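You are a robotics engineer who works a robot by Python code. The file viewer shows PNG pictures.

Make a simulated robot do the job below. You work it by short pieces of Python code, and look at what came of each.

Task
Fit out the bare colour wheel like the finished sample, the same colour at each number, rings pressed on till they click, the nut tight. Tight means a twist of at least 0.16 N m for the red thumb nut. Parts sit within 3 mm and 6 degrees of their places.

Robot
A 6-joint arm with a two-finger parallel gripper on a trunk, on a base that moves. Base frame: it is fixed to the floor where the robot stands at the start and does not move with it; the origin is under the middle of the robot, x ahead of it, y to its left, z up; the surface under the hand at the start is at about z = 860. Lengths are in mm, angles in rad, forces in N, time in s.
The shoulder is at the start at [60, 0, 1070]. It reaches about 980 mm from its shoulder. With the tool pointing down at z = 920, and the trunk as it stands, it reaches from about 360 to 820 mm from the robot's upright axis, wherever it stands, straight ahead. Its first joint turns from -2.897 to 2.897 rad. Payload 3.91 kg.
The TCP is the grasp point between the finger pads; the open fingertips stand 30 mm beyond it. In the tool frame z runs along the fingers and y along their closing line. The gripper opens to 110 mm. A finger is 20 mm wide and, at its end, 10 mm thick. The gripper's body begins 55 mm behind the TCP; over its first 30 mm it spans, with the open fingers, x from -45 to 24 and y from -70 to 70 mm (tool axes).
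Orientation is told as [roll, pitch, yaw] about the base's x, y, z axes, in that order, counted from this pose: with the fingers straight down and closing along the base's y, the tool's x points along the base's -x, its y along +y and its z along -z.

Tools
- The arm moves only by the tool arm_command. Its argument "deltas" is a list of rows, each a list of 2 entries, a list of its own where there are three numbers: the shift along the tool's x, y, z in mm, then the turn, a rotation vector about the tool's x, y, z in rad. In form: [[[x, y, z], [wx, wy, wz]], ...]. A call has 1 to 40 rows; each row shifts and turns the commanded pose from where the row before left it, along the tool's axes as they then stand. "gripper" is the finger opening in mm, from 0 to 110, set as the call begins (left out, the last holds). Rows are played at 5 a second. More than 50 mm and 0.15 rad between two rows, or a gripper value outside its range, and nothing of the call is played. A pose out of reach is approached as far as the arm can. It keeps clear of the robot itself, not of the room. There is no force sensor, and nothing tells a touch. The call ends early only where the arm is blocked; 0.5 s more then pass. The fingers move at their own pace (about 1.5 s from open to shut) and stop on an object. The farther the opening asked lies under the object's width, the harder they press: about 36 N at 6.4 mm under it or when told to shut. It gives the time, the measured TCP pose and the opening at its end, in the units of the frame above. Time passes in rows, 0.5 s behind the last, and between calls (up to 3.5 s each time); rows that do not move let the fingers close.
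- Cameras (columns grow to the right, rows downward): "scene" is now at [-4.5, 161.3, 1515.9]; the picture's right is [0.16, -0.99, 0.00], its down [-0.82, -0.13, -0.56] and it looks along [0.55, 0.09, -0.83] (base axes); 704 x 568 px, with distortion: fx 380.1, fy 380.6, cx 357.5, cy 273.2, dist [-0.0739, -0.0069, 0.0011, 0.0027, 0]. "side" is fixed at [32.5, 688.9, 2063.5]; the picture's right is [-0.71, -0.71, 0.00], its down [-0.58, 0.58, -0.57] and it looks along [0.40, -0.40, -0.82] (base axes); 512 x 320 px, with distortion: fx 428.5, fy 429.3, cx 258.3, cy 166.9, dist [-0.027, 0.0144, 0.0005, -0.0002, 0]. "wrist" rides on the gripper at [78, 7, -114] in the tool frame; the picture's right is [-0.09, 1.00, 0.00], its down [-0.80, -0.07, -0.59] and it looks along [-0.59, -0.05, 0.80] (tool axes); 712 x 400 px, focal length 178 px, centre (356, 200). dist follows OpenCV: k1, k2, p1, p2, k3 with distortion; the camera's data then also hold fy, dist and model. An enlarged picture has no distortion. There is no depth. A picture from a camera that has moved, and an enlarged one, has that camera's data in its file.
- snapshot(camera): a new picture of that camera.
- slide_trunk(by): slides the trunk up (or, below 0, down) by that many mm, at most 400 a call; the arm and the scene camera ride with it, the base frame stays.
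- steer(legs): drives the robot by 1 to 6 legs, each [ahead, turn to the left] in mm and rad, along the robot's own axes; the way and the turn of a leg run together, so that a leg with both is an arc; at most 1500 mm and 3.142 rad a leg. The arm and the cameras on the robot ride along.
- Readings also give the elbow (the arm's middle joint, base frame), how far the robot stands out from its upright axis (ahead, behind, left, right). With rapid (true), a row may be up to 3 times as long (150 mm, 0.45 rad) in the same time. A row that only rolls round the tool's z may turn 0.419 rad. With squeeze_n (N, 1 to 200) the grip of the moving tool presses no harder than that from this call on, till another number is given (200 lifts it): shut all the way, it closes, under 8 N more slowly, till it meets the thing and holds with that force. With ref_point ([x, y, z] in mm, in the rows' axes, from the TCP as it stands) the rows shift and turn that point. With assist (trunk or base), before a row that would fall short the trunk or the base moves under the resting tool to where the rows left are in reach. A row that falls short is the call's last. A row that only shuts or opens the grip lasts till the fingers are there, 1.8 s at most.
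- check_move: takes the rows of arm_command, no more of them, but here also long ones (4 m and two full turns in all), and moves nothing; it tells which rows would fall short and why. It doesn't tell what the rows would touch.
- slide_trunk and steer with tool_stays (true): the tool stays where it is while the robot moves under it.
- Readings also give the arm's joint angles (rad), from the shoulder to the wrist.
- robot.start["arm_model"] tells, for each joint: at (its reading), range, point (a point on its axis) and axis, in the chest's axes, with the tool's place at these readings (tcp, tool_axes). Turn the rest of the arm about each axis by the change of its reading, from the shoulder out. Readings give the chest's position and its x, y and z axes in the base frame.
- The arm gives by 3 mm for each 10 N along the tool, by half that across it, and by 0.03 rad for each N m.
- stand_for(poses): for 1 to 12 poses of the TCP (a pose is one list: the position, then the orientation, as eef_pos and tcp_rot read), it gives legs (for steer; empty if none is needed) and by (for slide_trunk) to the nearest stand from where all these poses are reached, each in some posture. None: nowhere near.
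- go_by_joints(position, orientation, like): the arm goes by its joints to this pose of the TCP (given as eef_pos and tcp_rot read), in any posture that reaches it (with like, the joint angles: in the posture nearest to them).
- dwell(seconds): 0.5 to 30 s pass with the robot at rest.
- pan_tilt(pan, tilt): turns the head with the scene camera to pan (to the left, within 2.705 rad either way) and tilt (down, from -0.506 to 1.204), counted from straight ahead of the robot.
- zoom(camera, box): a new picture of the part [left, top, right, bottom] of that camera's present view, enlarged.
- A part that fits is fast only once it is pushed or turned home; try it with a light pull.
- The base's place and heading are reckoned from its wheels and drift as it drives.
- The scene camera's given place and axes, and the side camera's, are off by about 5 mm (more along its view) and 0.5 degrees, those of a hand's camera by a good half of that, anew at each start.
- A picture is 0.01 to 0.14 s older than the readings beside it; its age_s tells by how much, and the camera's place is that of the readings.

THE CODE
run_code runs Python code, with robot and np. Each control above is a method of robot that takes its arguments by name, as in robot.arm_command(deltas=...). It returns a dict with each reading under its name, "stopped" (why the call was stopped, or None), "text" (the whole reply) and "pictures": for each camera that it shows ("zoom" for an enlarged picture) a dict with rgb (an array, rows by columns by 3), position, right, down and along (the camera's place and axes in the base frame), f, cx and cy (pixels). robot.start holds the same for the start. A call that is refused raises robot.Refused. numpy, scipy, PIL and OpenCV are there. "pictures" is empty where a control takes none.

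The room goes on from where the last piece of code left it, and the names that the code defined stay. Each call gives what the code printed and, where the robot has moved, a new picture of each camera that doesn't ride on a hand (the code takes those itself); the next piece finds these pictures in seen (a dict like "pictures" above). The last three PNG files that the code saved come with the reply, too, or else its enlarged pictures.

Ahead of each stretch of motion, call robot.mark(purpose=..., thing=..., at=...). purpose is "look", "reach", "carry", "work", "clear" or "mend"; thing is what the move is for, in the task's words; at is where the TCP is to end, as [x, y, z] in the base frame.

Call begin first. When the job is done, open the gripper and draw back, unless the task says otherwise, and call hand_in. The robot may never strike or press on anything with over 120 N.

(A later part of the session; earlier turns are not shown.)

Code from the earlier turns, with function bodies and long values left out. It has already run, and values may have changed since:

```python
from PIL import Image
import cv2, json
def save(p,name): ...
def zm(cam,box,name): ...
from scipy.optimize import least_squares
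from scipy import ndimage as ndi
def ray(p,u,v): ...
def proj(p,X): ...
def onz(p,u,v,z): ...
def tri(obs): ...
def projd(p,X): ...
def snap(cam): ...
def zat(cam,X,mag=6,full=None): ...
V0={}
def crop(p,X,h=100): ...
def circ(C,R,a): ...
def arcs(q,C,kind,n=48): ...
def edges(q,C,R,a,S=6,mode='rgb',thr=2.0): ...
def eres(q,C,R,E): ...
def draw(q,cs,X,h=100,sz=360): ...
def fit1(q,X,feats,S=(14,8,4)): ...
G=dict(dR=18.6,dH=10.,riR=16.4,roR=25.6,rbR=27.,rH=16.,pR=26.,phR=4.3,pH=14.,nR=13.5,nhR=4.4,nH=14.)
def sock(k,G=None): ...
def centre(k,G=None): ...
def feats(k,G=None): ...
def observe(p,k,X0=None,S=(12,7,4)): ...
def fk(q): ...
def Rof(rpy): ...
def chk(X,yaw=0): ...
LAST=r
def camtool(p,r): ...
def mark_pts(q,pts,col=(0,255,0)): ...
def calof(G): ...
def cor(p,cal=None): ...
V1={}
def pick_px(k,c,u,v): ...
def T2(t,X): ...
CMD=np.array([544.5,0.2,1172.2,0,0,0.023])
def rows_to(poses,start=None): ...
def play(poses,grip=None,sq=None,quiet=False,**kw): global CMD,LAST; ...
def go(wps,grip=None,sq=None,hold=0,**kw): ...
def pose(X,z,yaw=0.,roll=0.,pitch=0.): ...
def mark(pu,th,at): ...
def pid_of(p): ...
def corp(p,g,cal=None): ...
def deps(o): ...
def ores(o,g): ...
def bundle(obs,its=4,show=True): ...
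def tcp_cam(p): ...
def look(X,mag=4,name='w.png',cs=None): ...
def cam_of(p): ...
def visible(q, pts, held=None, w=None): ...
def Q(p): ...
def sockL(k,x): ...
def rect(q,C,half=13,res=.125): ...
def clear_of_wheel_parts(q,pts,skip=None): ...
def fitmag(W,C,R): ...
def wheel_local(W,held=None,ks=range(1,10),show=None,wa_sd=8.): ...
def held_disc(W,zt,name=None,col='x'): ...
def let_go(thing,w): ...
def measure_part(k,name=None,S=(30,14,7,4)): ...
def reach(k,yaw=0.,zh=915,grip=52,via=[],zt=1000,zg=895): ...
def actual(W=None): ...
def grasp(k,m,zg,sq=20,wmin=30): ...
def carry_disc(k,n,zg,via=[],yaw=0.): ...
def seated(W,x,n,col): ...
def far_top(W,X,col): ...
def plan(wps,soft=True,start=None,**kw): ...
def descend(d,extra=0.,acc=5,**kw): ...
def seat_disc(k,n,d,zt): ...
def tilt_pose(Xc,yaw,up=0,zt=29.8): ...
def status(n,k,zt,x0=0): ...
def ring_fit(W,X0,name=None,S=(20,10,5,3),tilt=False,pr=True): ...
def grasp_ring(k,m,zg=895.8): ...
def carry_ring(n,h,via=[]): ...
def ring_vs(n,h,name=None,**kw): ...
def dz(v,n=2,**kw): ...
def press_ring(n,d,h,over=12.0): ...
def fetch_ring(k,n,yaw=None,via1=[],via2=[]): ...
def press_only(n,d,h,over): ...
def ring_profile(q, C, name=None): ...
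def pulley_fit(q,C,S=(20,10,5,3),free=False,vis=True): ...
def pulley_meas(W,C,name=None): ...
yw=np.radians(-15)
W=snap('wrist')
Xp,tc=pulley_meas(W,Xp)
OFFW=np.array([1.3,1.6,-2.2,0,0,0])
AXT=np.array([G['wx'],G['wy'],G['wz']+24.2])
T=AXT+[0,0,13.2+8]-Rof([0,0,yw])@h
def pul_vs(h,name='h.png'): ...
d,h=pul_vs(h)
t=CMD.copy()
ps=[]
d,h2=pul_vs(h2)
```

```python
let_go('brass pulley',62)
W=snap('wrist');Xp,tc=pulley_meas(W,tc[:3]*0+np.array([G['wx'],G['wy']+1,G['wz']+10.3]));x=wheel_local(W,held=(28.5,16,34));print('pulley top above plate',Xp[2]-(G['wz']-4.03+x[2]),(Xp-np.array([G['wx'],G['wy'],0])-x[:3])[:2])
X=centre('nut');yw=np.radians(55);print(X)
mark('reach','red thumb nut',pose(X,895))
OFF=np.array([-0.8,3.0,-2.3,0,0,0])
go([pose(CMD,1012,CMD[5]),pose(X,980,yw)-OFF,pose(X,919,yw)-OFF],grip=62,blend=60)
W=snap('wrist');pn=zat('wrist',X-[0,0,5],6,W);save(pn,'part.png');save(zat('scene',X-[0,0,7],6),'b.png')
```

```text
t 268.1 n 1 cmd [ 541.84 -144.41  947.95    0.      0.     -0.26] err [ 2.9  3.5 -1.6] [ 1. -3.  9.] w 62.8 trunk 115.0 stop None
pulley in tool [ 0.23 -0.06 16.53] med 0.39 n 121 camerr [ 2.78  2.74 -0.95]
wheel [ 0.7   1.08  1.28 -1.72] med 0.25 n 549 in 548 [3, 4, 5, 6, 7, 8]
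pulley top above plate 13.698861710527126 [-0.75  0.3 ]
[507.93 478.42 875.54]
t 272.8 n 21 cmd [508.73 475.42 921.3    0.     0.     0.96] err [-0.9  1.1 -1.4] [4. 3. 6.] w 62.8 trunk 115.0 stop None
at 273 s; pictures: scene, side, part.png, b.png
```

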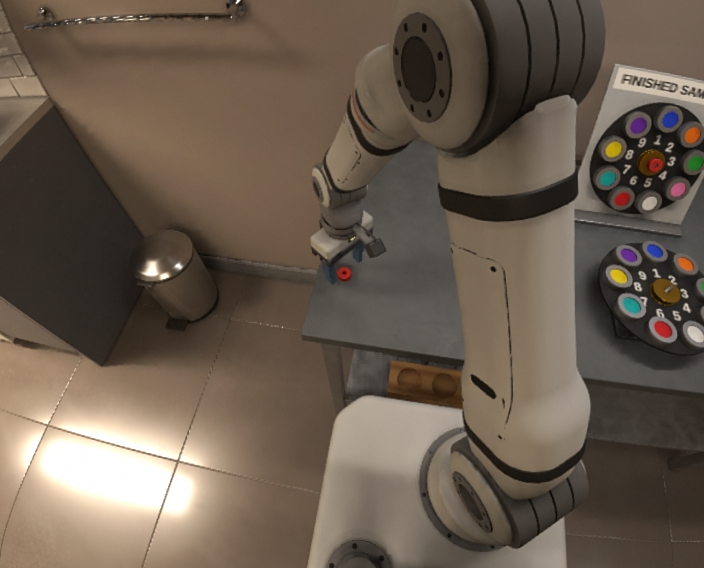

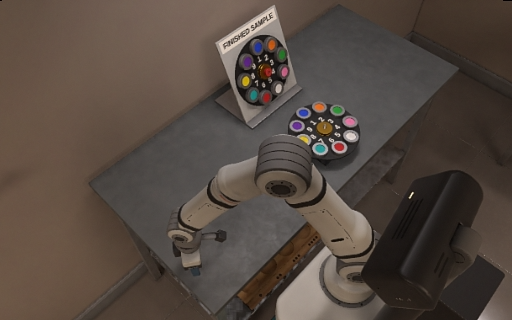

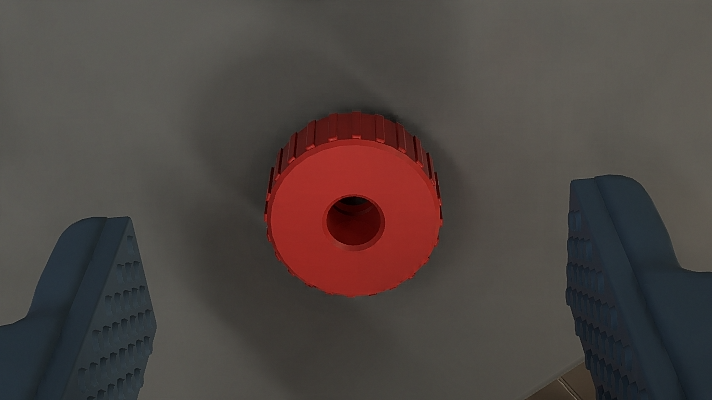

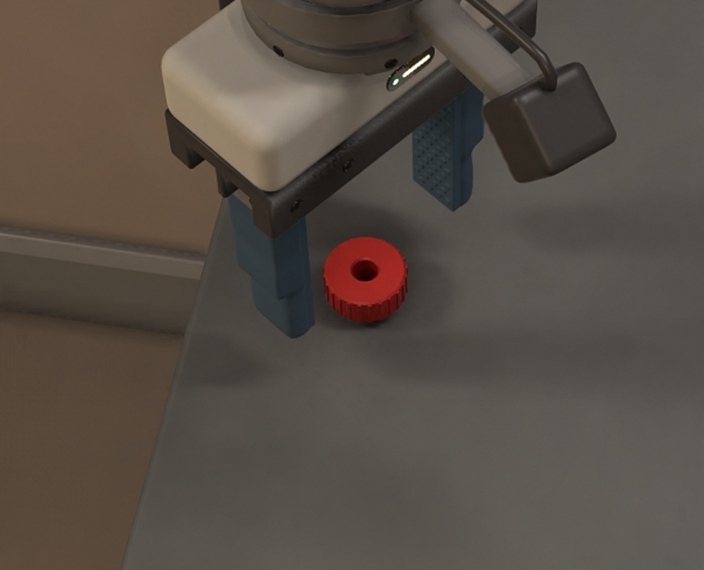

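```python
q=Q(pn);tc=tcp_cam(W)
Xn=onz(q,356,222,875.6)
xx=np.r_[Xn[:2],13.6,4.8]
for s in(8,4,3):
    C=np.r_[xx[:2],875.6]
    E1=edges(q,C,xx[2],arcs(q,C,'near',120),s,'down',.8);E2=edges(q,C,xx[3],arcs(q,C,'all',80),s,'up',.8)
    r=least_squares(lambda x:np.r_[eres(q,np.r_[x[:2],875.6],x[2],E1),eres(q,np.r_[x[:2],875.6],x[3],E2)],xx,loss='cauchy',f_scale=.5);xx=r.x
print(xx,np.median(abs(r.fun)),'rel tcp',np.r_[xx[:2],875.6]-tc[:3],tc[:3]-CMD[:3])
C=np.r_[xx[:2],875.6]
im=[draw(q,[(C,xx[2]),(C,xx[3]),(C-[0,0,15.3],14.5),(C-[0,0,1],14.5)],C-[0,0,5],130,600)]
for p_ in (zat('scene',C,6),V0['nut','wrist'],V1['nut','wrist']):
    q_=corp(p_,G);C0=centre('nut');im.append(draw(q_,[(C0,xx[2]),(C0-[0,0,15.3],14.5)],C0-[0,0,7],70 if p_['cam']=='scene' else 120,600))
ps_=zat('scene',[811,-139,1011],6);q_=cor(ps_)
im.append(draw(q_,[],np.array([811,-139,1011]),100,600));ps2=zat('side',[811,-139,1011],6);im.append(draw(cor(ps2),[],np.array([811,-139,1011]),70,600))
Image.fromarray((np.clip(np.vstack([np.hstack(im[:3]),np.hstack(im[3:])])/255,0,1)**.7*255).astype(np.uint8)).save('m.png')
```

```text
[509.61 479.23  14.     4.37] 0.024822962822694878 rel tcp [  0.38   0.3  -42.89] [ 0.49  3.51 -2.81]
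at 273 s; pictures: m.png
```

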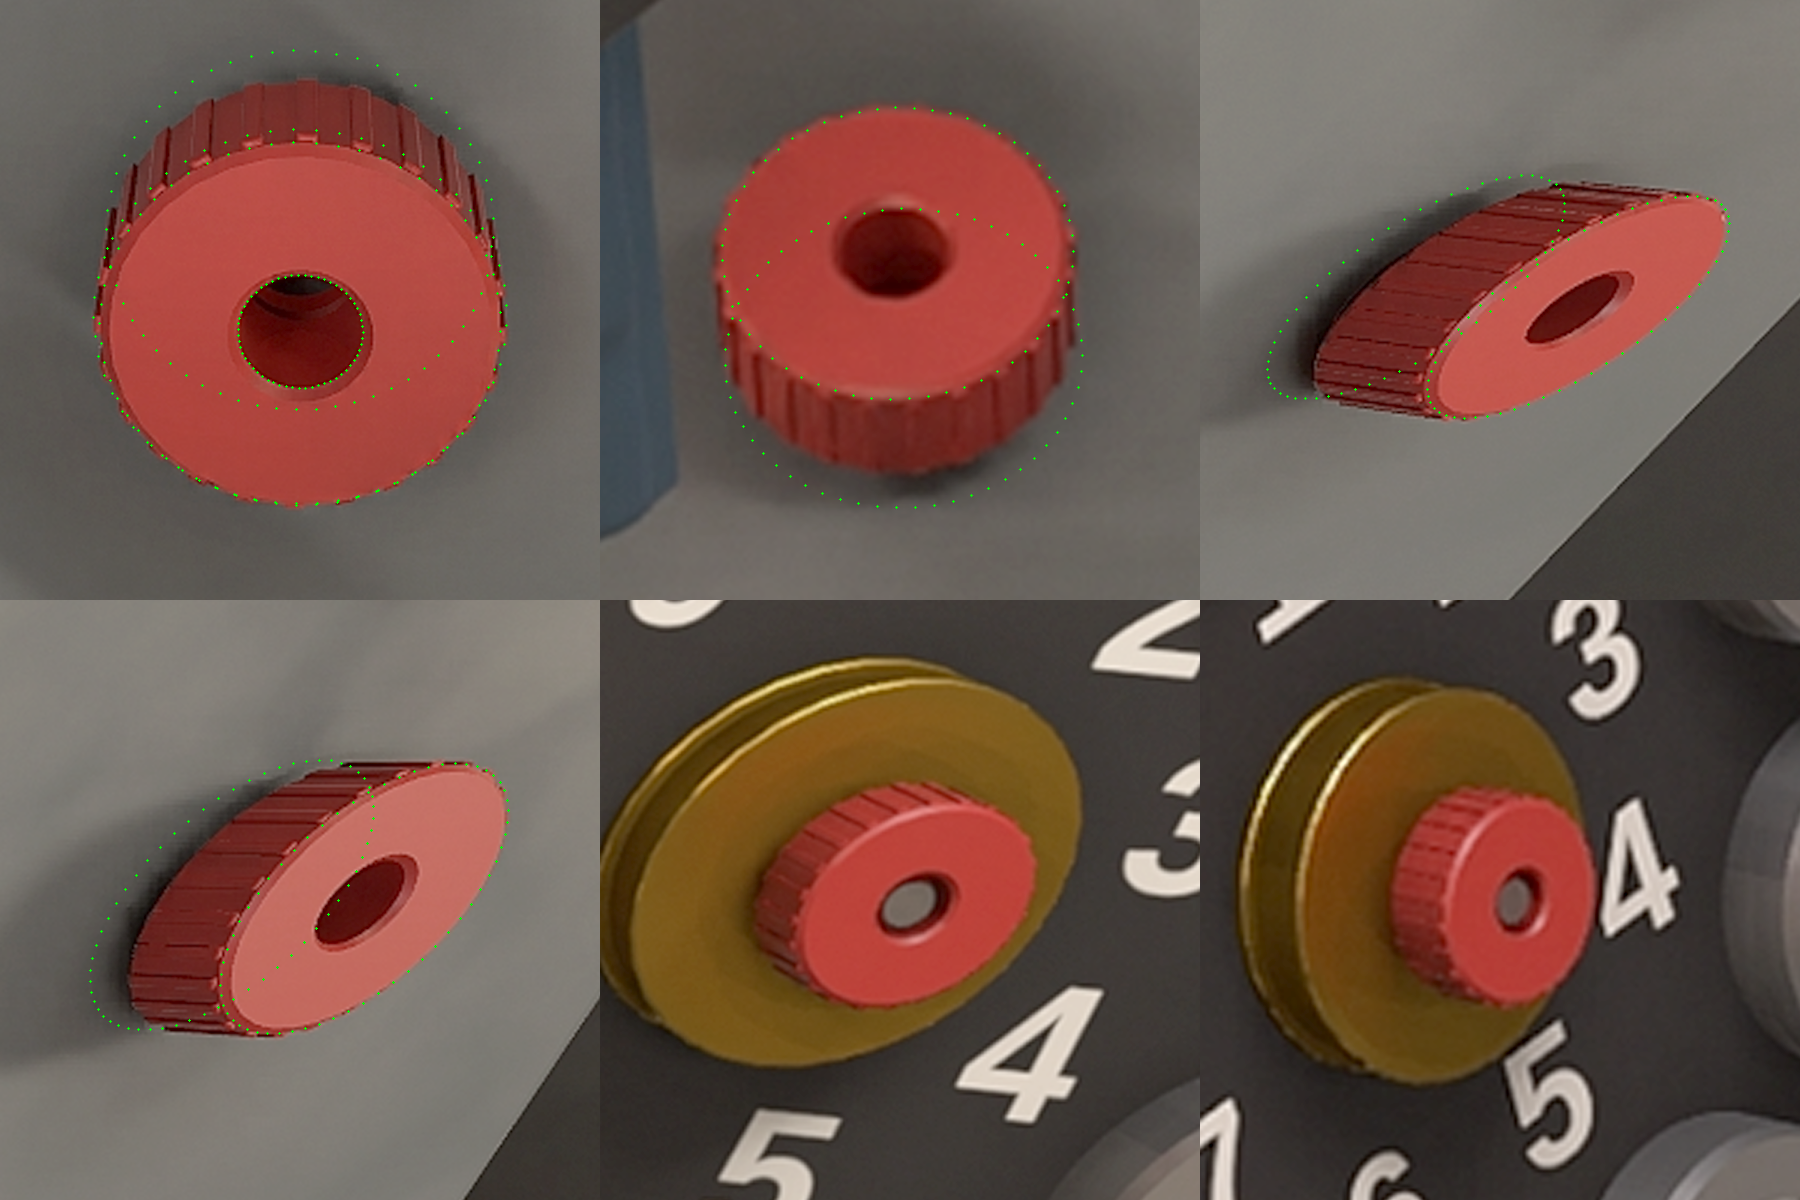

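```python
def nut_meas(W,C,name=None,zsd=3):
    q=Q(zat('wrist',C,6,W));tc=tcp_cam(W);x=np.array(C,float)
    for s in (14,8,4,3):
        a=arcs(q,x,'near',140);a=a[visible(q,circ(x,13.,a))]
        E1=edges(q,x,14.0,a,s if s<5 else 5,'down',.8) if s<10 else None
        E2=edges(q,x,4.37,arcs(q,x,'all',80),s,'up',.8)
        a=arcs(q,x,'far',140);a=a[visible(q,circ(x,13.,a))];E3=edges(q,x,14.05,a,s,'chroma',.8)
        def f(x):
            r=np.r_[eres(q,x,4.37,E2),eres(q,x,14.05,E3)*.5]
            if E1 is not None:r=np.r_[r,eres(q,x,14.,E1)]
            return np.r_[r,(x[2]-C[2])/(.1 if s>5 else zsd)]
        r=least_squares(f,x,loss='soft_l1');x=r.x
    print('nut in tool',Rof(tc[3:]).T@(x-tc[:3]),'med',round(np.median(abs(r.fun)),2),'n',len(r.fun),'camerr',(tc-CMD)[:3])
    if name:Image.fromarray(draw(q,[(x,14.),(x,4.37)],x,170,600)).save(name)
    return x,tc
Xn,tc=nut_meas(W,C)
descend(np.r_[(Xn-tc[:3])[:2]*.8,-23.9],acc=7,grip=44)
W=snap('wrist');Xn,tc=nut_meas(W,Xn);assert np.linalg.norm((Xn-tc[:3])[:2])<2.5
play([CMD.copy()],grip=0,sq=28);assert LAST['gripper_width']>22
W=snap('wrist');Xn,tc=nut_meas(W,Xn,'part.png');h=Rof(tc[3:]).T@(Xn-tc[:3]);print('z from table',(tc[2]+LAST['eef_pos'][2])/2-875.6)
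```

```text
nut in tool [ 0.23 -0.18 41.62] med 0.38 n 212 camerr [ 0.49  3.51 -2.81]
t 274.0 n 4 cmd [508.67 475.23 897.4    0.     0.     0.96] err [ 0.3  3.6 -3.4] [4. 3. 6.] w 43.6 trunk 115.0 stop None
nut in tool [-0.02 -0.61 17.92] med 0.36 n 209 camerr [-0.63  3.25 -3.28]
t 275.0 n 1 cmd [508.67 475.23 897.4    0.     0.     0.96] err [ 0.5  3.7 -3. ] [4. 3. 6.] w 26.6 trunk 115.0 stop None
nut in tool [-0.11 -0.02 18.59] med 0.38 n 205 camerr [-0.47  3.36 -2.79]
z from table 18.906149898614217
at 275 s; pictures: scene, side, part.png
```

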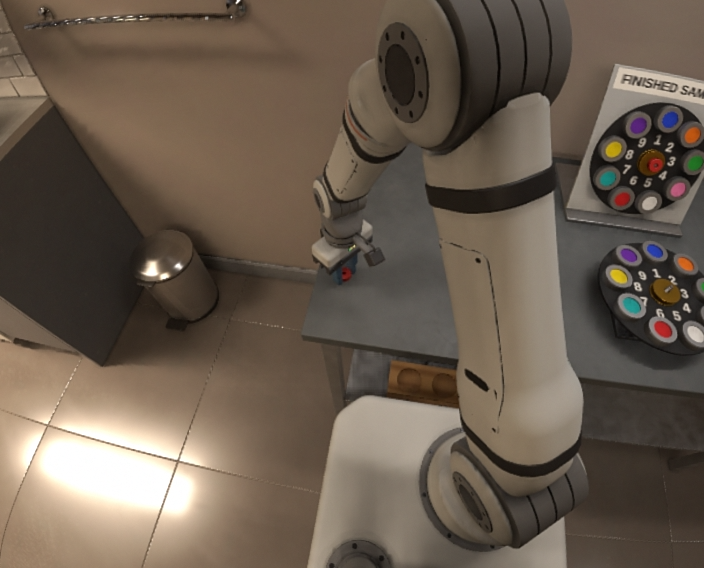

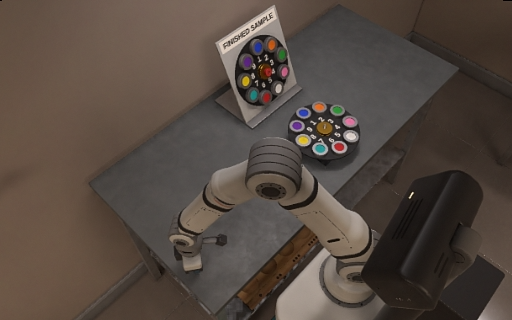

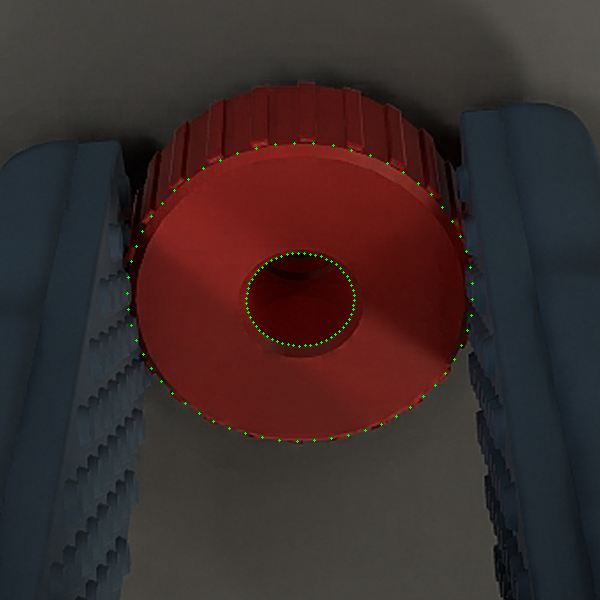

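```python
Y0=2.1;h=np.array([-.3,0,19.0]);OFFW=np.array([1.8,1.5,-2.8,0,0,0])
T=AXT+[0,0,14.5+6]-Rof([0,0,Y0])@h
ps=plan([pose(CMD,995,CMD[5]),pose(T,1018,Y0)-OFFW,pose(T,T[2],Y0)-OFFW],blend=60)
print(robot.check_move(deltas=rows_to(ps))['text'])
mark('carry','red thumb nut onto the axle',T-[0,0,10])
r=play(ps);print(r['joint angles'],r["joints allow a turn about the tool's z of"] if "joints allow a turn about the tool's z of" in r else r['text'])
def nut_vs(h,name='h.png',zsd=3):
    W=snap('wrist');tc=tcp_cam(W);x=wheel_local(W,held=(16,h[2]-2,h[2]+15))
    Xp,tc=nut_meas(W,tc[:3]+Rof(tc[3:])@h,name,zsd);C=np.array([G['wx'],G['wy'],G['wz']-4.03])+x[:3];d=C-Xp
    e=tc-CMD;e[5]=(e[5]-x[3]*1e-3+np.pi)%(2*np.pi)-np.pi
    print('nut to axis',d[:2],'level above plate',round(-d[2],2),'tcp-cmd',e[:3]-x[:3],'tcp z',round(tc[2]-x[2],2),'yaw err mrad',round(e[5]*1e3,1));return d,Rof(tc[3:]).T@(Xp-tc[:3])
d,h2=nut_vs(h)
```

```text
every row is in reach
t 279.6 n 21 cmd [ 542.83 -144.84  986.03    0.      0.      2.1 ] err [ 2.6  2.2 -4.4] [0. 2. 2.] w 26.6 trunk 115.0 stop None
[0.768, 0.49, 0.0, 1.806, -0.002, 0.843, -2.847] [5.76, -0.175]
wheel [ 1.24  2.85  1.78 -0.65] med 0.25 n 675 in 673 [1, 2, 3, 4, 5, 6, 9]
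nut in tool [-0.02 -0.01 18.33] med 0.29 n 200 camerr [ 2.78  4.23 -2.47]
nut to axis [0.11 0.4 ] level above plate 47.95 tcp-cmd [ 1.53  1.38 -4.25] tcp z 981.78 yaw err mrad 2.8
at 280 s; pictures: scene, side, h.png
```

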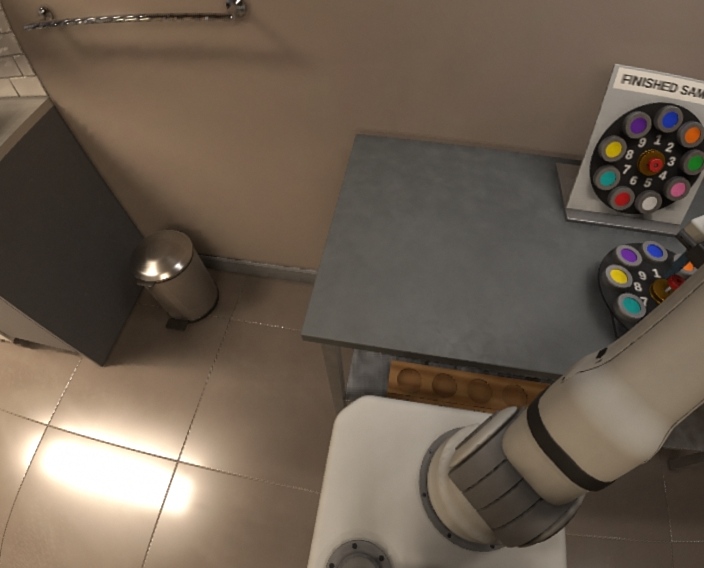

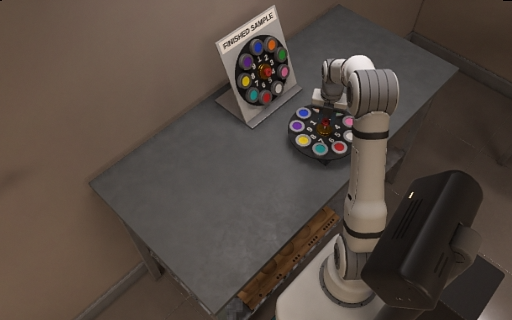

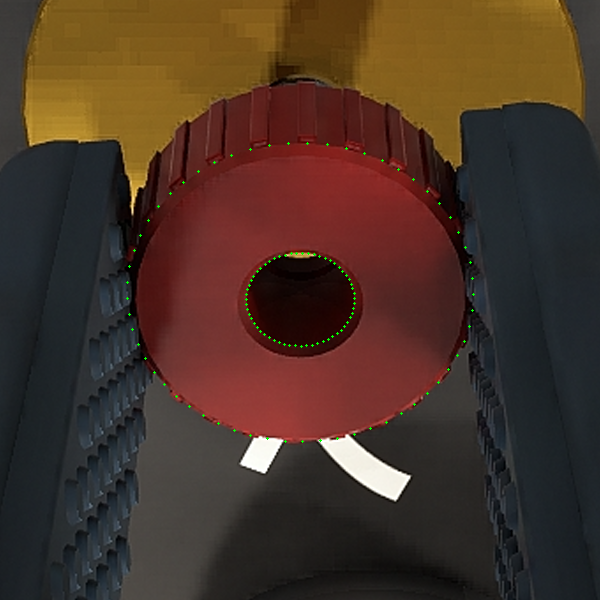

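```python
t=CMD.copy();t[:2]+=d[:2]*.9+np.array([.5,-.87])*.15
ps=[]
for z in(-2,-4.5,-6.5,-8,-9):
    p_=t.copy();p_[2]+=z;ps.append(p_)
play(ps)
d,h2=nut_vs(h)
```

```text
t 281.1 n 5 cmd [ 543.   -144.61  977.03    0.      0.      2.1 ] err [ 1.7  2.7 -2.7] [0. 3. 0.] w 26.6 trunk 115.0 stop None
wheel [ 0.57  1.61  1.38 -1.02] med 0.25 n 656 in 652 [1, 2, 3, 4, 5, 6, 9]
nut in tool [ 0.14 -0.02 18.09] med 0.35 n 201 camerr [ 1.47  3.29 -1.93]
nut to axis [ 0.48 -0.  ] level above plate 40.14 tcp-cmd [ 0.89  1.68 -3.31] tcp z 973.72 yaw err mrad 2.5
at 281 s; pictures: scene, side, h.png
```

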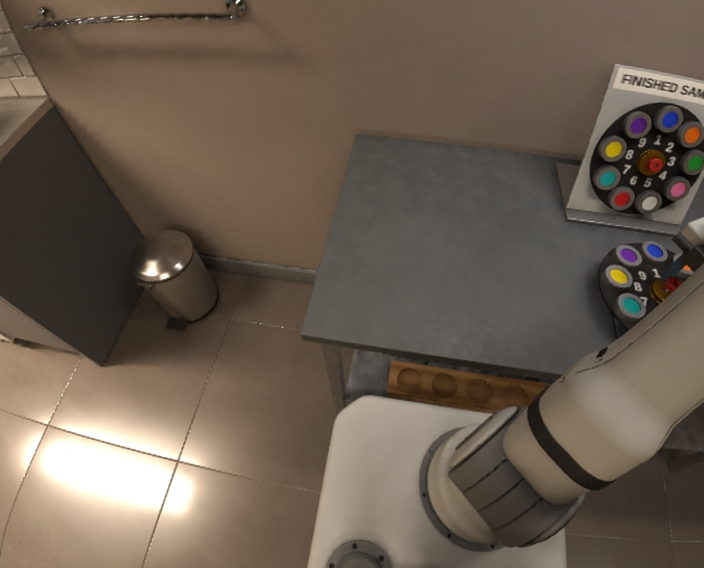

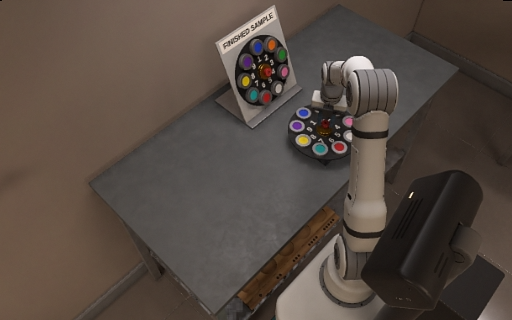

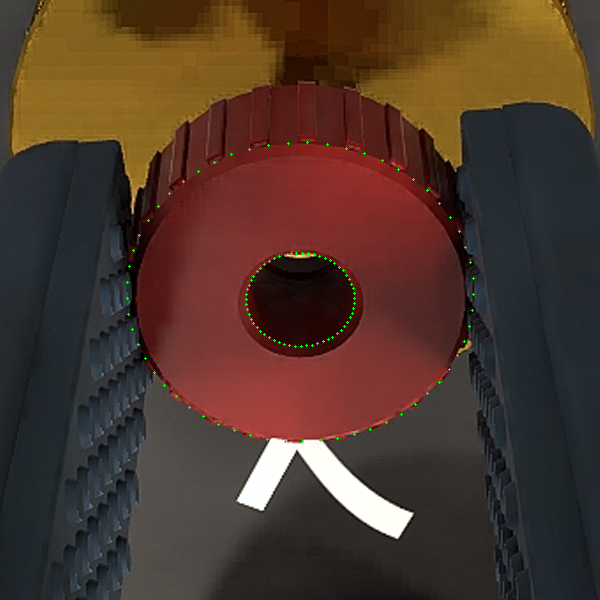

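```python
C=AXT+[0,0,5]
ims=[draw(cor(zat(c,C,6)),[],C,hh,600) for c,hh in(('side',55),('scene',75),('wrist',110))]
Image.fromarray((np.clip(np.hstack(ims)/255,0,1)**.6*255).astype(np.uint8)).save('m.png')
```

```text
at 281 s; pictures: m.png
```

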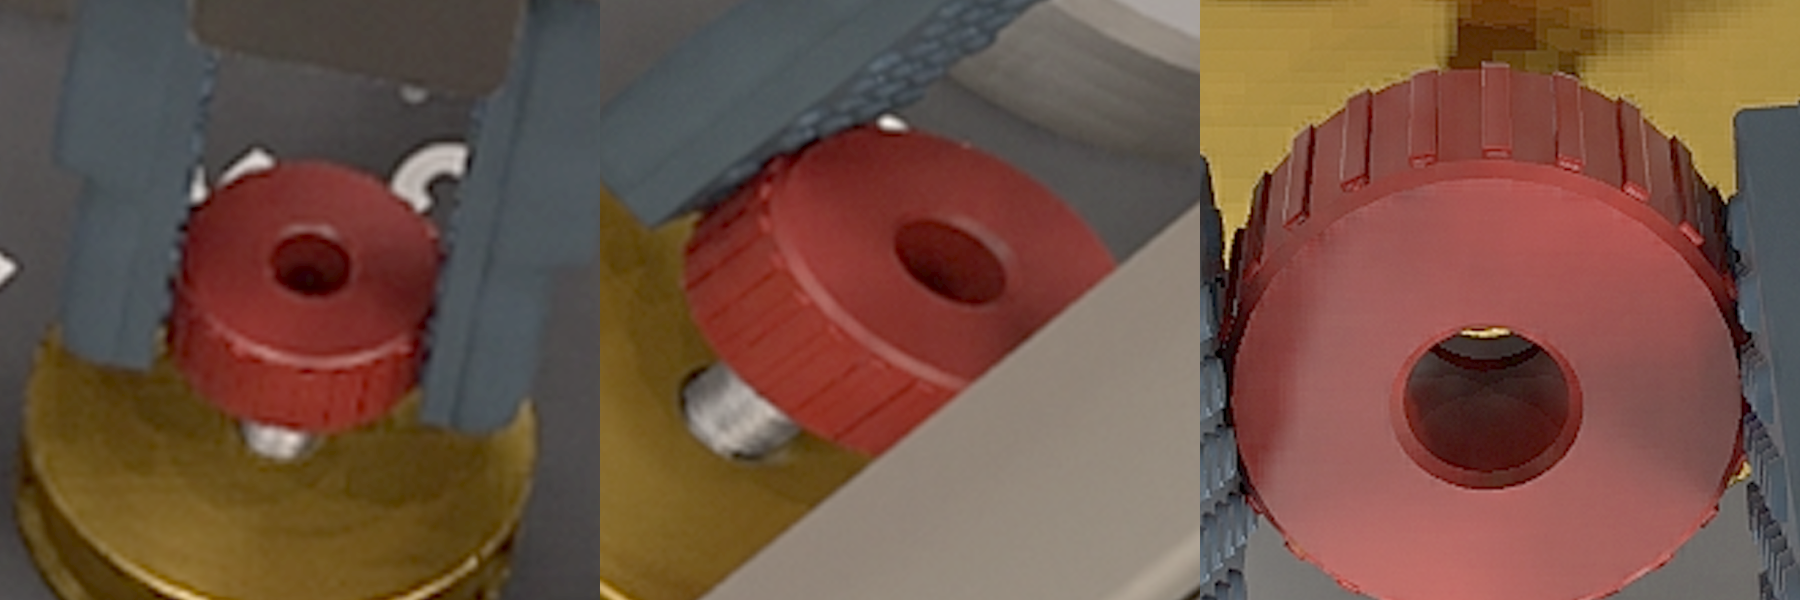

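```python
t=CMD.copy();t[0]+=.3;t[2]-=4
play([(t+CMD)/2,t])
d,h2=nut_vs(h)
```

```text
t 281.8 n 2 cmd [ 543.3  -144.61  973.03    0.      0.      2.1 ] err [ 1.1  3.3 -2.7] [0. 2. 0.] w 26.6 trunk 115.0 stop None
wheel [ 0.6   1.81  1.44 -0.94] med 0.25 n 646 in 643 [1, 2, 3, 4, 5, 6, 9]
nut in tool [ 0.04 -0.04 18.28] med 0.4 n 204 camerr [ 1.49  3.32 -2.04]
nut to axis [0.21 0.09] level above plate 35.76 tcp-cmd [ 0.89  1.51 -3.49] tcp z 969.54 yaw err mrad 2.5
at 282 s; pictures: scene, side, h.png
```

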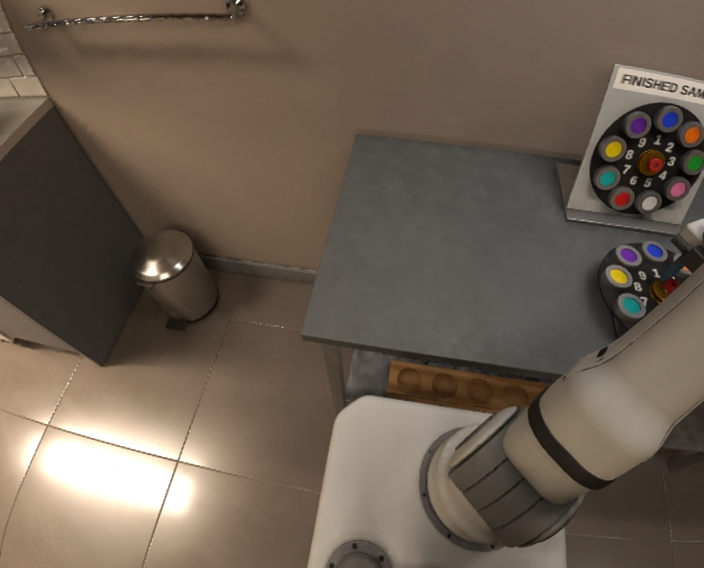

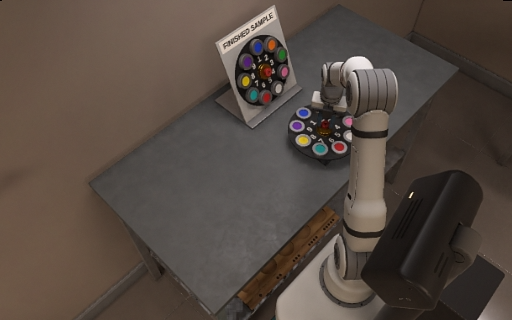

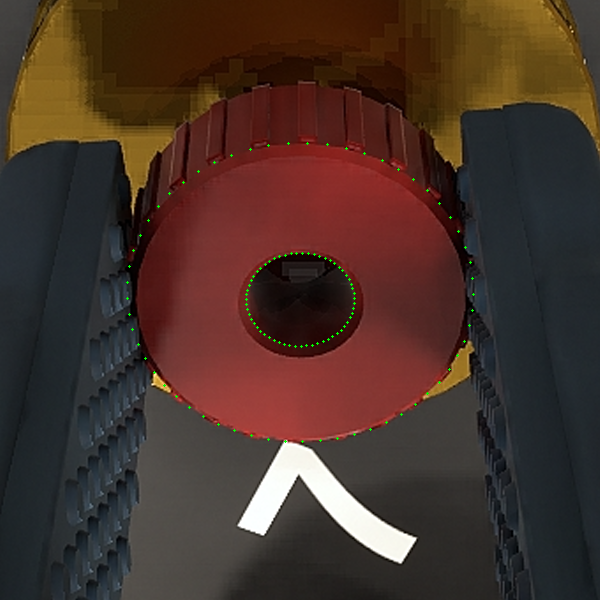

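```python
dz(-5,2)
d,h2=nut_vs(h)
```

```text
t 282.3 n 2 cmd [ 543.3  -144.61  968.03    0.      0.      2.1 ] err [1.7 2.7 1. ] [0. 6. 1.] w 26.6 trunk 115.0 stop None
wheel [ 0.54  1.78  1.45 -0.91] med 0.25 n 638 in 636 [1, 2, 3, 4, 5, 6, 9]
nut in tool [ 0.33 -0.04 18.21] med 0.53 n 206 camerr [1.73 3.3  2.37]
nut to axis [-0.25  0.38] level above plate 35.24 tcp-cmd [1.19 1.51 0.92] tcp z 968.94 yaw err mrad 2.1
at 282 s; pictures: scene, side, h.png
```

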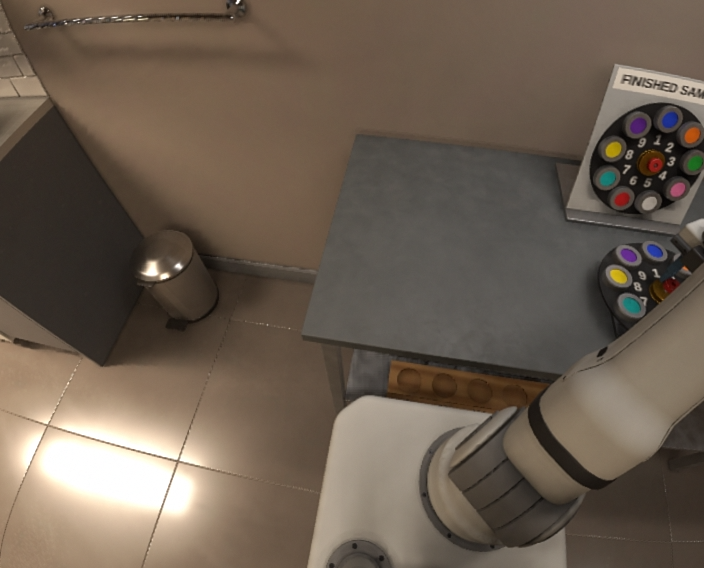

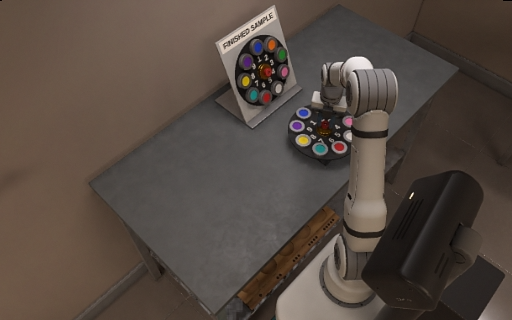

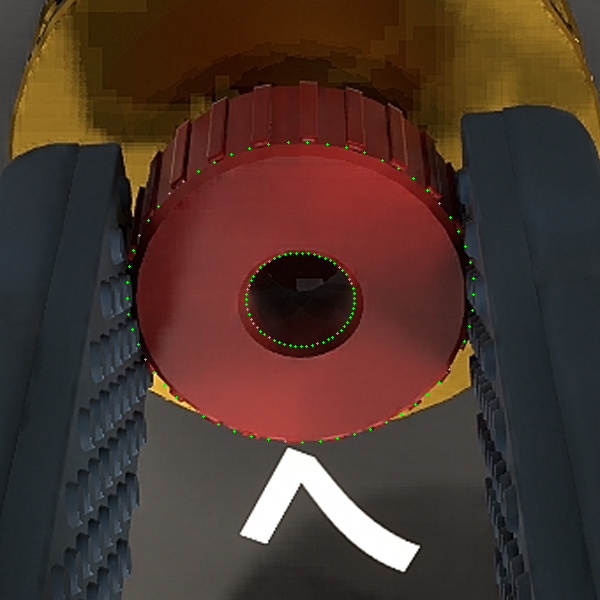

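```python
_rows_to=rows_to
def rows_to(poses,start=None): return [[[round(v,6)+0. for v in a],[round(v,8)+0. for v in b]] for a,b in _rows_to(poses,start)]
def spin(total,vmax=.41):
    n=int(np.ceil(abs(total)/vmax))+1;w=np.ones(n);w[0]=w[-1]=.5;w*=total/w.sum()
    return np.cumsum(w)
def stroke(total,pre=[],**kw):
    base=pre[-1] if pre else CMD
    return play(list(pre)+[base+np.array([0,0,0,0,0,a]) for a in spin(total)],**kw)
mark('work','red thumb nut (screw on)',[544.5,-143,968])
r=stroke(-5.7,pre=[CMD+[0,0,1.8,0,0,0]]);print(r['joint angles'])
d,h2=nut_vs(h)
```

```text
t 285.9 n 16 cmd [ 543.3  -144.61  969.83    0.      0.     -3.6 ] err [ 2.2  3.4 -1.5] [-1.  4.  2.] w 26.6 trunk 115.0 stop None
[0.768, 0.511, 0.0, 1.817, 0.002, 0.81, 2.85]
wheel [ 0.2   3.74  0.57 -1.19] med 0.24 n 668 in 667 [1, 2, 3, 4, 5, 8, 9]
nut in tool [ 0.31 -0.01 18.27] med 0.53 n 205 camerr [ 1.35  5.12 -1.45]
nut to axis [-0.34  0.3 ] level above plate 34.04 tcp-cmd [ 1.15  1.38 -2.02] tcp z 967.8 yaw err mrad 3.9
at 286 s; pictures: scene, side, h.png
```

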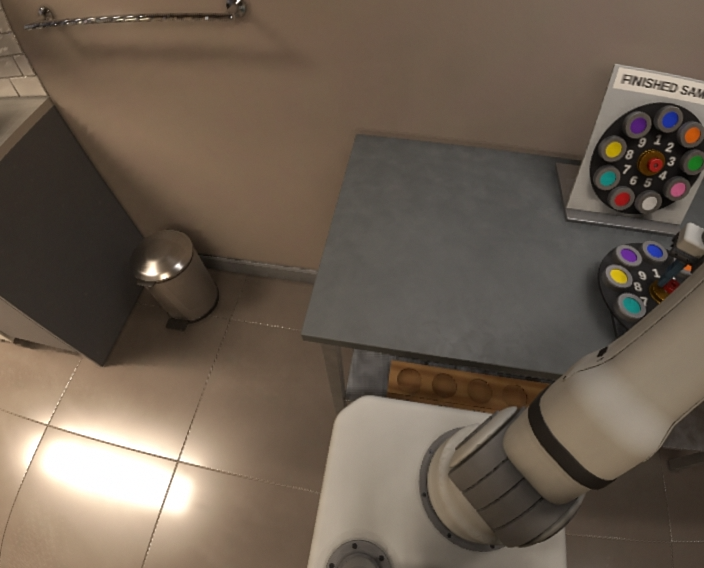

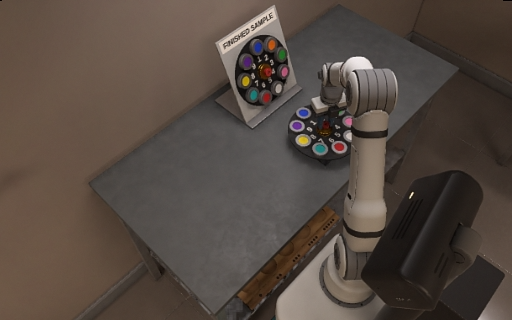

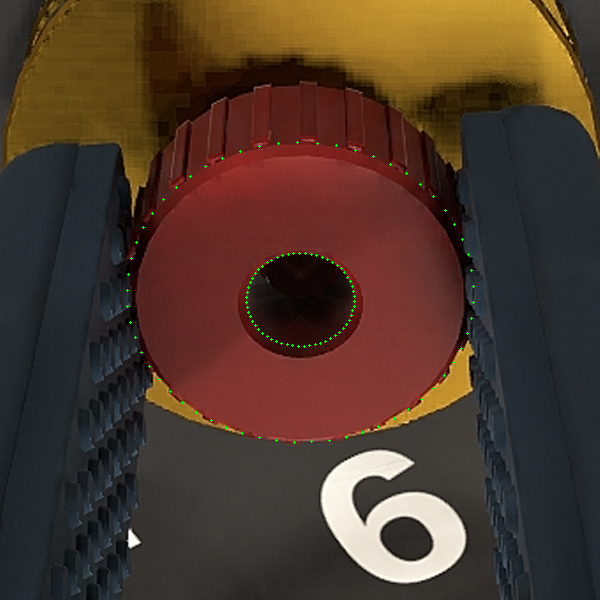

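```python
def rewind(up=0.):
    mark('work','red thumb nut (new grip for the next turn)',CMD)
    pre=[CMD.copy()]+([CMD+[0,0,up,0,0,0]] if up else [])
    return stroke(Y0-CMD[5],pre=pre,grip=38)
def turn(a,sq=28):
    mark('work','red thumb nut (screw on)',CMD)
    return stroke(-a,pre=[CMD.copy(),CMD+[0,0,-1.14,0,0,0]],grip=0,sq=sq)
NL=[]
for i in range(3):
    rewind(1.6 if i==0 else 0)
    turn(5.7)
    d,h2=nut_vs(h2);NL.append(-d[2])
    if i>0 and NL[-2]-NL[-1]<.6:break
```

```text
t 290.0 n 17 cmd [ 543.3  -144.61  971.43    0.      0.      2.1 ] err [ 1.9  3.3 -4. ] [-3. -1. 12.] w 37.4 trunk 115.0 stop None
t 295.2 n 17 cmd [ 543.3  -144.61  970.29    0.      0.     -3.6 ] err [ 0.7  1.4 -2.2] [-5. -2.  9.] w 25.2 trunk 115.0 stop None
wheel [ 1.01  3.43  1.28 -0.12] med 0.01 n 664 in 663 [1, 2, 3, 4, 5, 8, 9]
nut in tool [-1.11 -0.13 19.35] med 0.99 n 155 camerr [ 1.92  4.88 -2.2 ]
nut to axis [ 1.17 -0.6 ] level above plate 31.97 tcp-cmd [ 0.91  1.45 -3.47] tcp z 966.81 yaw err mrad 7.6
t 299.4 n 16 cmd [ 543.3  -144.61  970.29    0.      0.      2.1 ] err [ 1.8  2.4 -1.2] [1. 0. 5.] w 38.4 trunk 115.0 stop None
t 304.6 n 17 cmd [ 543.3  -144.61  969.15    0.      0.     -3.6 ] err [ 2.2  2.6 -1.1] [0. 2. 2.] w 26.0 trunk 115.0 stop None
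wheel [ 0.61  3.56  1.6  -0.14] med 0.01 n 667 in 666 [1, 2, 3, 4, 5, 8, 9]
nut in tool [-0.91 -0.1  20.17] med 0.93 n 159 camerr [ 1.58  5.08 -0.45]
nut to axis [ 0.94 -0.49] level above plate 31.42 tcp-cmd [ 0.97  1.52 -2.05] tcp z 967.09 yaw err mrad 2.6
at 305 s; pictures: scene, side, h.png
```

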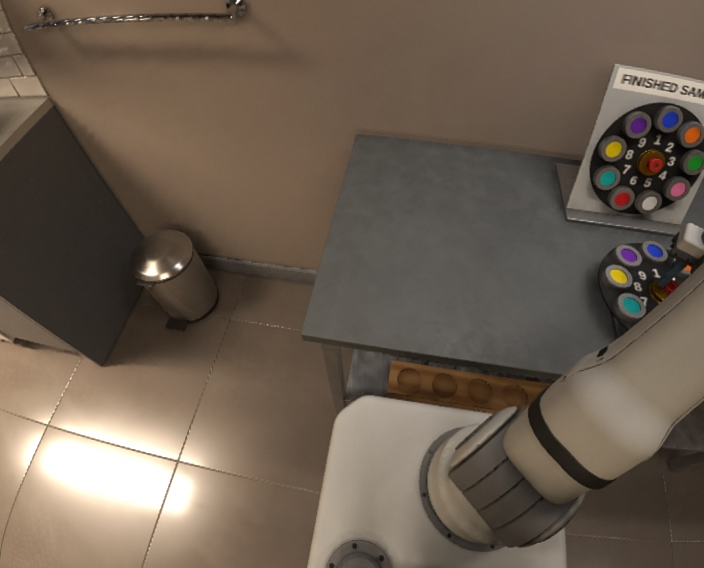

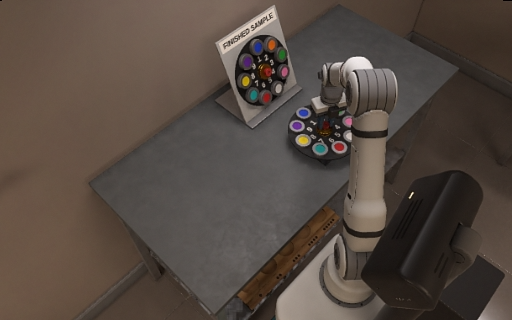

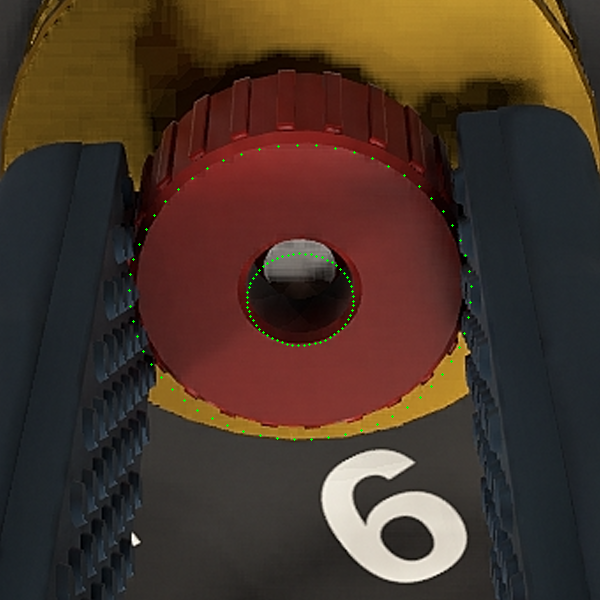

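```python
def ring_score(q,C,R,a,mode):
    img=q['rgb'].astype(np.float32)
    def samp(Rr):
        uv=proj(q,circ(C,Rr,a)).astype(np.float32);return cv2.remap(img,uv[None,:,0],uv[None,:,1],cv2.INTER_LINEAR)[0]
    A,B=samp(R-.2),samp(R+.2)
    if mode=='chroma':A,B=[v/(v.sum(-1,keepdims=True)+20)*300 for v in(A,B)]
    return np.linalg.norm(A-B,axis=1).mean()
def nut_level(name='h.png',held=True):
    W=snap('wrist');tc=tcp_cam(W);x=wheel_local(W,held=(16,15,36));B=np.array([G['wx'],G['wy'],G['wz']-4.03])+x[:3]
    p=zat('wrist',B+[0,0,30],6,W);q=Q(p);zs=np.arange(25,37,.05)
    af=arcs(q,B,'far',120)[8:-8];an=arcs(q,B,'near',120)[8:-8]
    out=[]
    for R,a,md in((14.1,af,'chroma'),(14.0,an,'rgb'),(13.2,an,'rgb'),(5.0,af,'rgb')):
        sc=np.array([ring_score(q,B+[0,0,z],R,a,md) for z in zs]);out.append(round(float(zs[ndi.gaussian_filter1d(sc,2).argmax()]),2))
    e=tc-CMD;e[5]=(e[5]-x[3]*1e-3+np.pi)%(2*np.pi)-np.pi
    print('levels far,near14,near13.2,hole',out,'tcp z',round(tc[2]-x[2],2),'err',e[:3]-x[:3],'yaw err',round(e[5]*1e3,1),'wheel angle',round(x[3],1))
    if name:Image.fromarray(draw(q,[(B+[0,0,out[0]],14.1),(B+[0,0,28.23],3.)],B+[0,0,30],170,600)).save(name)
    return out,q,B,tc
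lv,q,B,tc=nut_level()
```

```text
wheel [ 0.61  3.56  1.61 -0.14] med 0.0 n 667 in 666 [1, 2, 3, 4, 5, 8, 9]
levels far,near14,near13.2,hole [30.8, 33.4, 31.6, 31.85] tcp z 967.09 err [ 0.97  1.52 -2.06] yaw err 2.6 wheel angle -0.1
at 305 s; pictures: h.png
```

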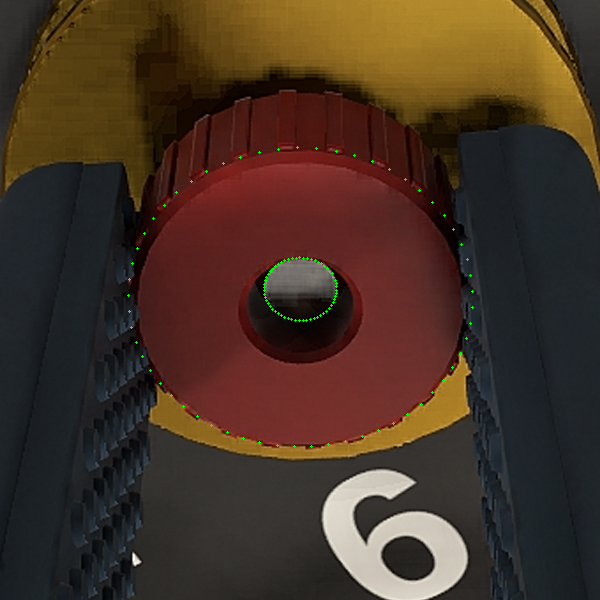

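```python
def fit_ell(q,C,n,R,mode,S,sel=None):
    n=n/np.linalg.norm(n);u=np.cross(n,[0,0,1.]);u/=np.linalg.norm(u);v=np.cross(n,u);Rm=np.stack([u,v,n])
    q2=dict(q);q2['position']=Rm@(q['position']-C)
    for k in('right','down','along'):q2[k]=Rm@q[k]
    x=np.array([0,0,R])
    for s in S:
        c=np.r_[x[:2],0];E=edges(q2,c,x[2],arcs(q2,c,sel or 'all',64),s,mode,.5)
        r=least_squares(lambda x:np.r_[eres(q2,np.r_[x[:2],0],x[2],E),(x[2]-R)/.05],x,loss='soft_l1',f_scale=.4);x=r.x
    return x,q2
nS=np.array([-.896,-.012,.444])
ims=[]
for p_,uv in((ps_,(315,305)),(ps2,(320,302))):
    q_=cor(p_);hh=100 if p_ is ps_ else 70;u0,v0=proj(q_,np.array([811,-139,1011.]));o_,r_=ray(q_,u0+(uv[0]-300)*hh/300,v0+(uv[1]-300)*hh/300)
    C=o_+r_*((np.array([811,-139,1011.])-o_)@nS)/(r_@nS)
    xt,q2=fit_ell(q_,C,nS,3.0,'rgb',(3,2,2));xo,_=fit_ell(q_,C,nS,14.1,'chroma',(6,4,3),'far');xh,_=fit_ell(q_,C,nS,13.2,'rgb',(3,2),'near')
    vdir=q2['position']/np.linalg.norm(q2['position']);k_=vdir[:2]/vdir[2]
    print('tip below chamfer level',(xt[:2]-xo[:2])@k_/(k_@k_),'tip below top',(xt[:2]-xh[:2])@k_/(k_@k_),xt,xo,xh)
    ims.append(draw(q2,[(np.r_[xt[:2],0],3),(np.r_[xo[:2],0],14.1),(np.r_[xh[:2],0],13.2)],np.zeros(3),hh*.6,600))
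Image.fromarray(np.hstack(ims)).save('m.png')
```

```text
tip below chamfer level 1.847407995135266 tip below top 0.2555948181262092 [ 0.95 -0.13  3.04] [-0.22 -0.05 14.11] [ 0.75 -0.28 13.2 ]
tip below chamfer level 1.3778386469150181 tip below top -0.8523165254278495 [ 0.16 -0.32  4.33] [-0.93  0.3  14.1 ] [ 0.83 -0.71 13.2 ]
at 305 s; pictures: m.png
```

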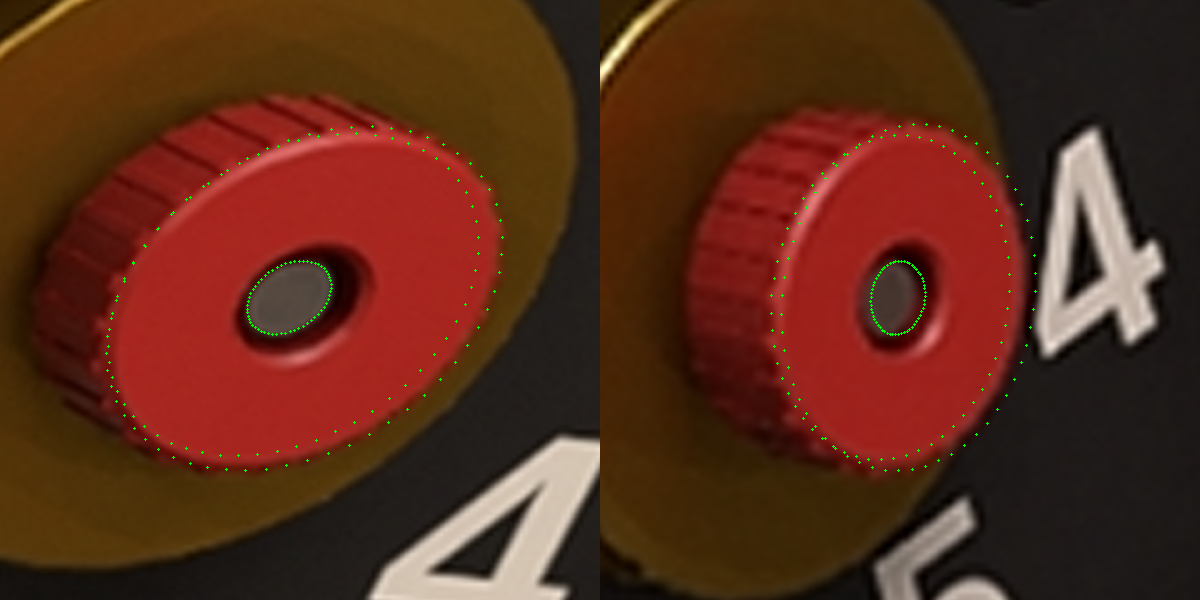

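```python
rewind(-0.6);turn(5.7)
lv,q,B,tc=nut_level()
def rib_phase(q,B,tc,z):
    R=Rof(tc[3:]);a0=np.arctan2(R[1,0],R[0,0]);a=np.linspace(-.75,.75,301);img=q['rgb'].astype(np.float32)[...,0]
    pr=0
    for dz_ in(-3,-4,-5,-6,-7):
        uv=proj(q,circ(B+[0,0,z+dz_],14.3,a0+a)).astype(np.float32);pr=pr+cv2.remap(img,uv[None,:,0],uv[None,:,1],cv2.INTER_LINEAR)[0]
    pr=pr/ndi.gaussian_filter1d(pr,25)-1
    return a,pr
RP=[rib_phase(q,B,tc,lv[0])]
```

```text
t 308.7 n 17 cmd [ 543.3  -144.61  968.55    0.      0.      2.1 ] err [ 2.   2.6 -2.4] [ 5.  2. 10.] w 37.7 trunk 115.0 stop None
t 313.8 n 17 cmd [ 543.3  -144.61  967.41    0.      0.     -3.6 ] err [ 2.   3.1 -3. ] [1. 2. 5.] w 27.0 trunk 115.0 stop None
wheel [0.18 3.13 2.22 0.77] med 0.25 n 648 in 646 [1, 2, 3, 4, 5, 8, 9]
levels far,near14,near13.2,hole [29.6, 32.15, 30.3, 30.65] tcp z 963.65 err [ 1.19  1.55 -3.75] yaw err 4.1 wheel angle 0.8
at 314 s; pictures: scene, side, h.png
```

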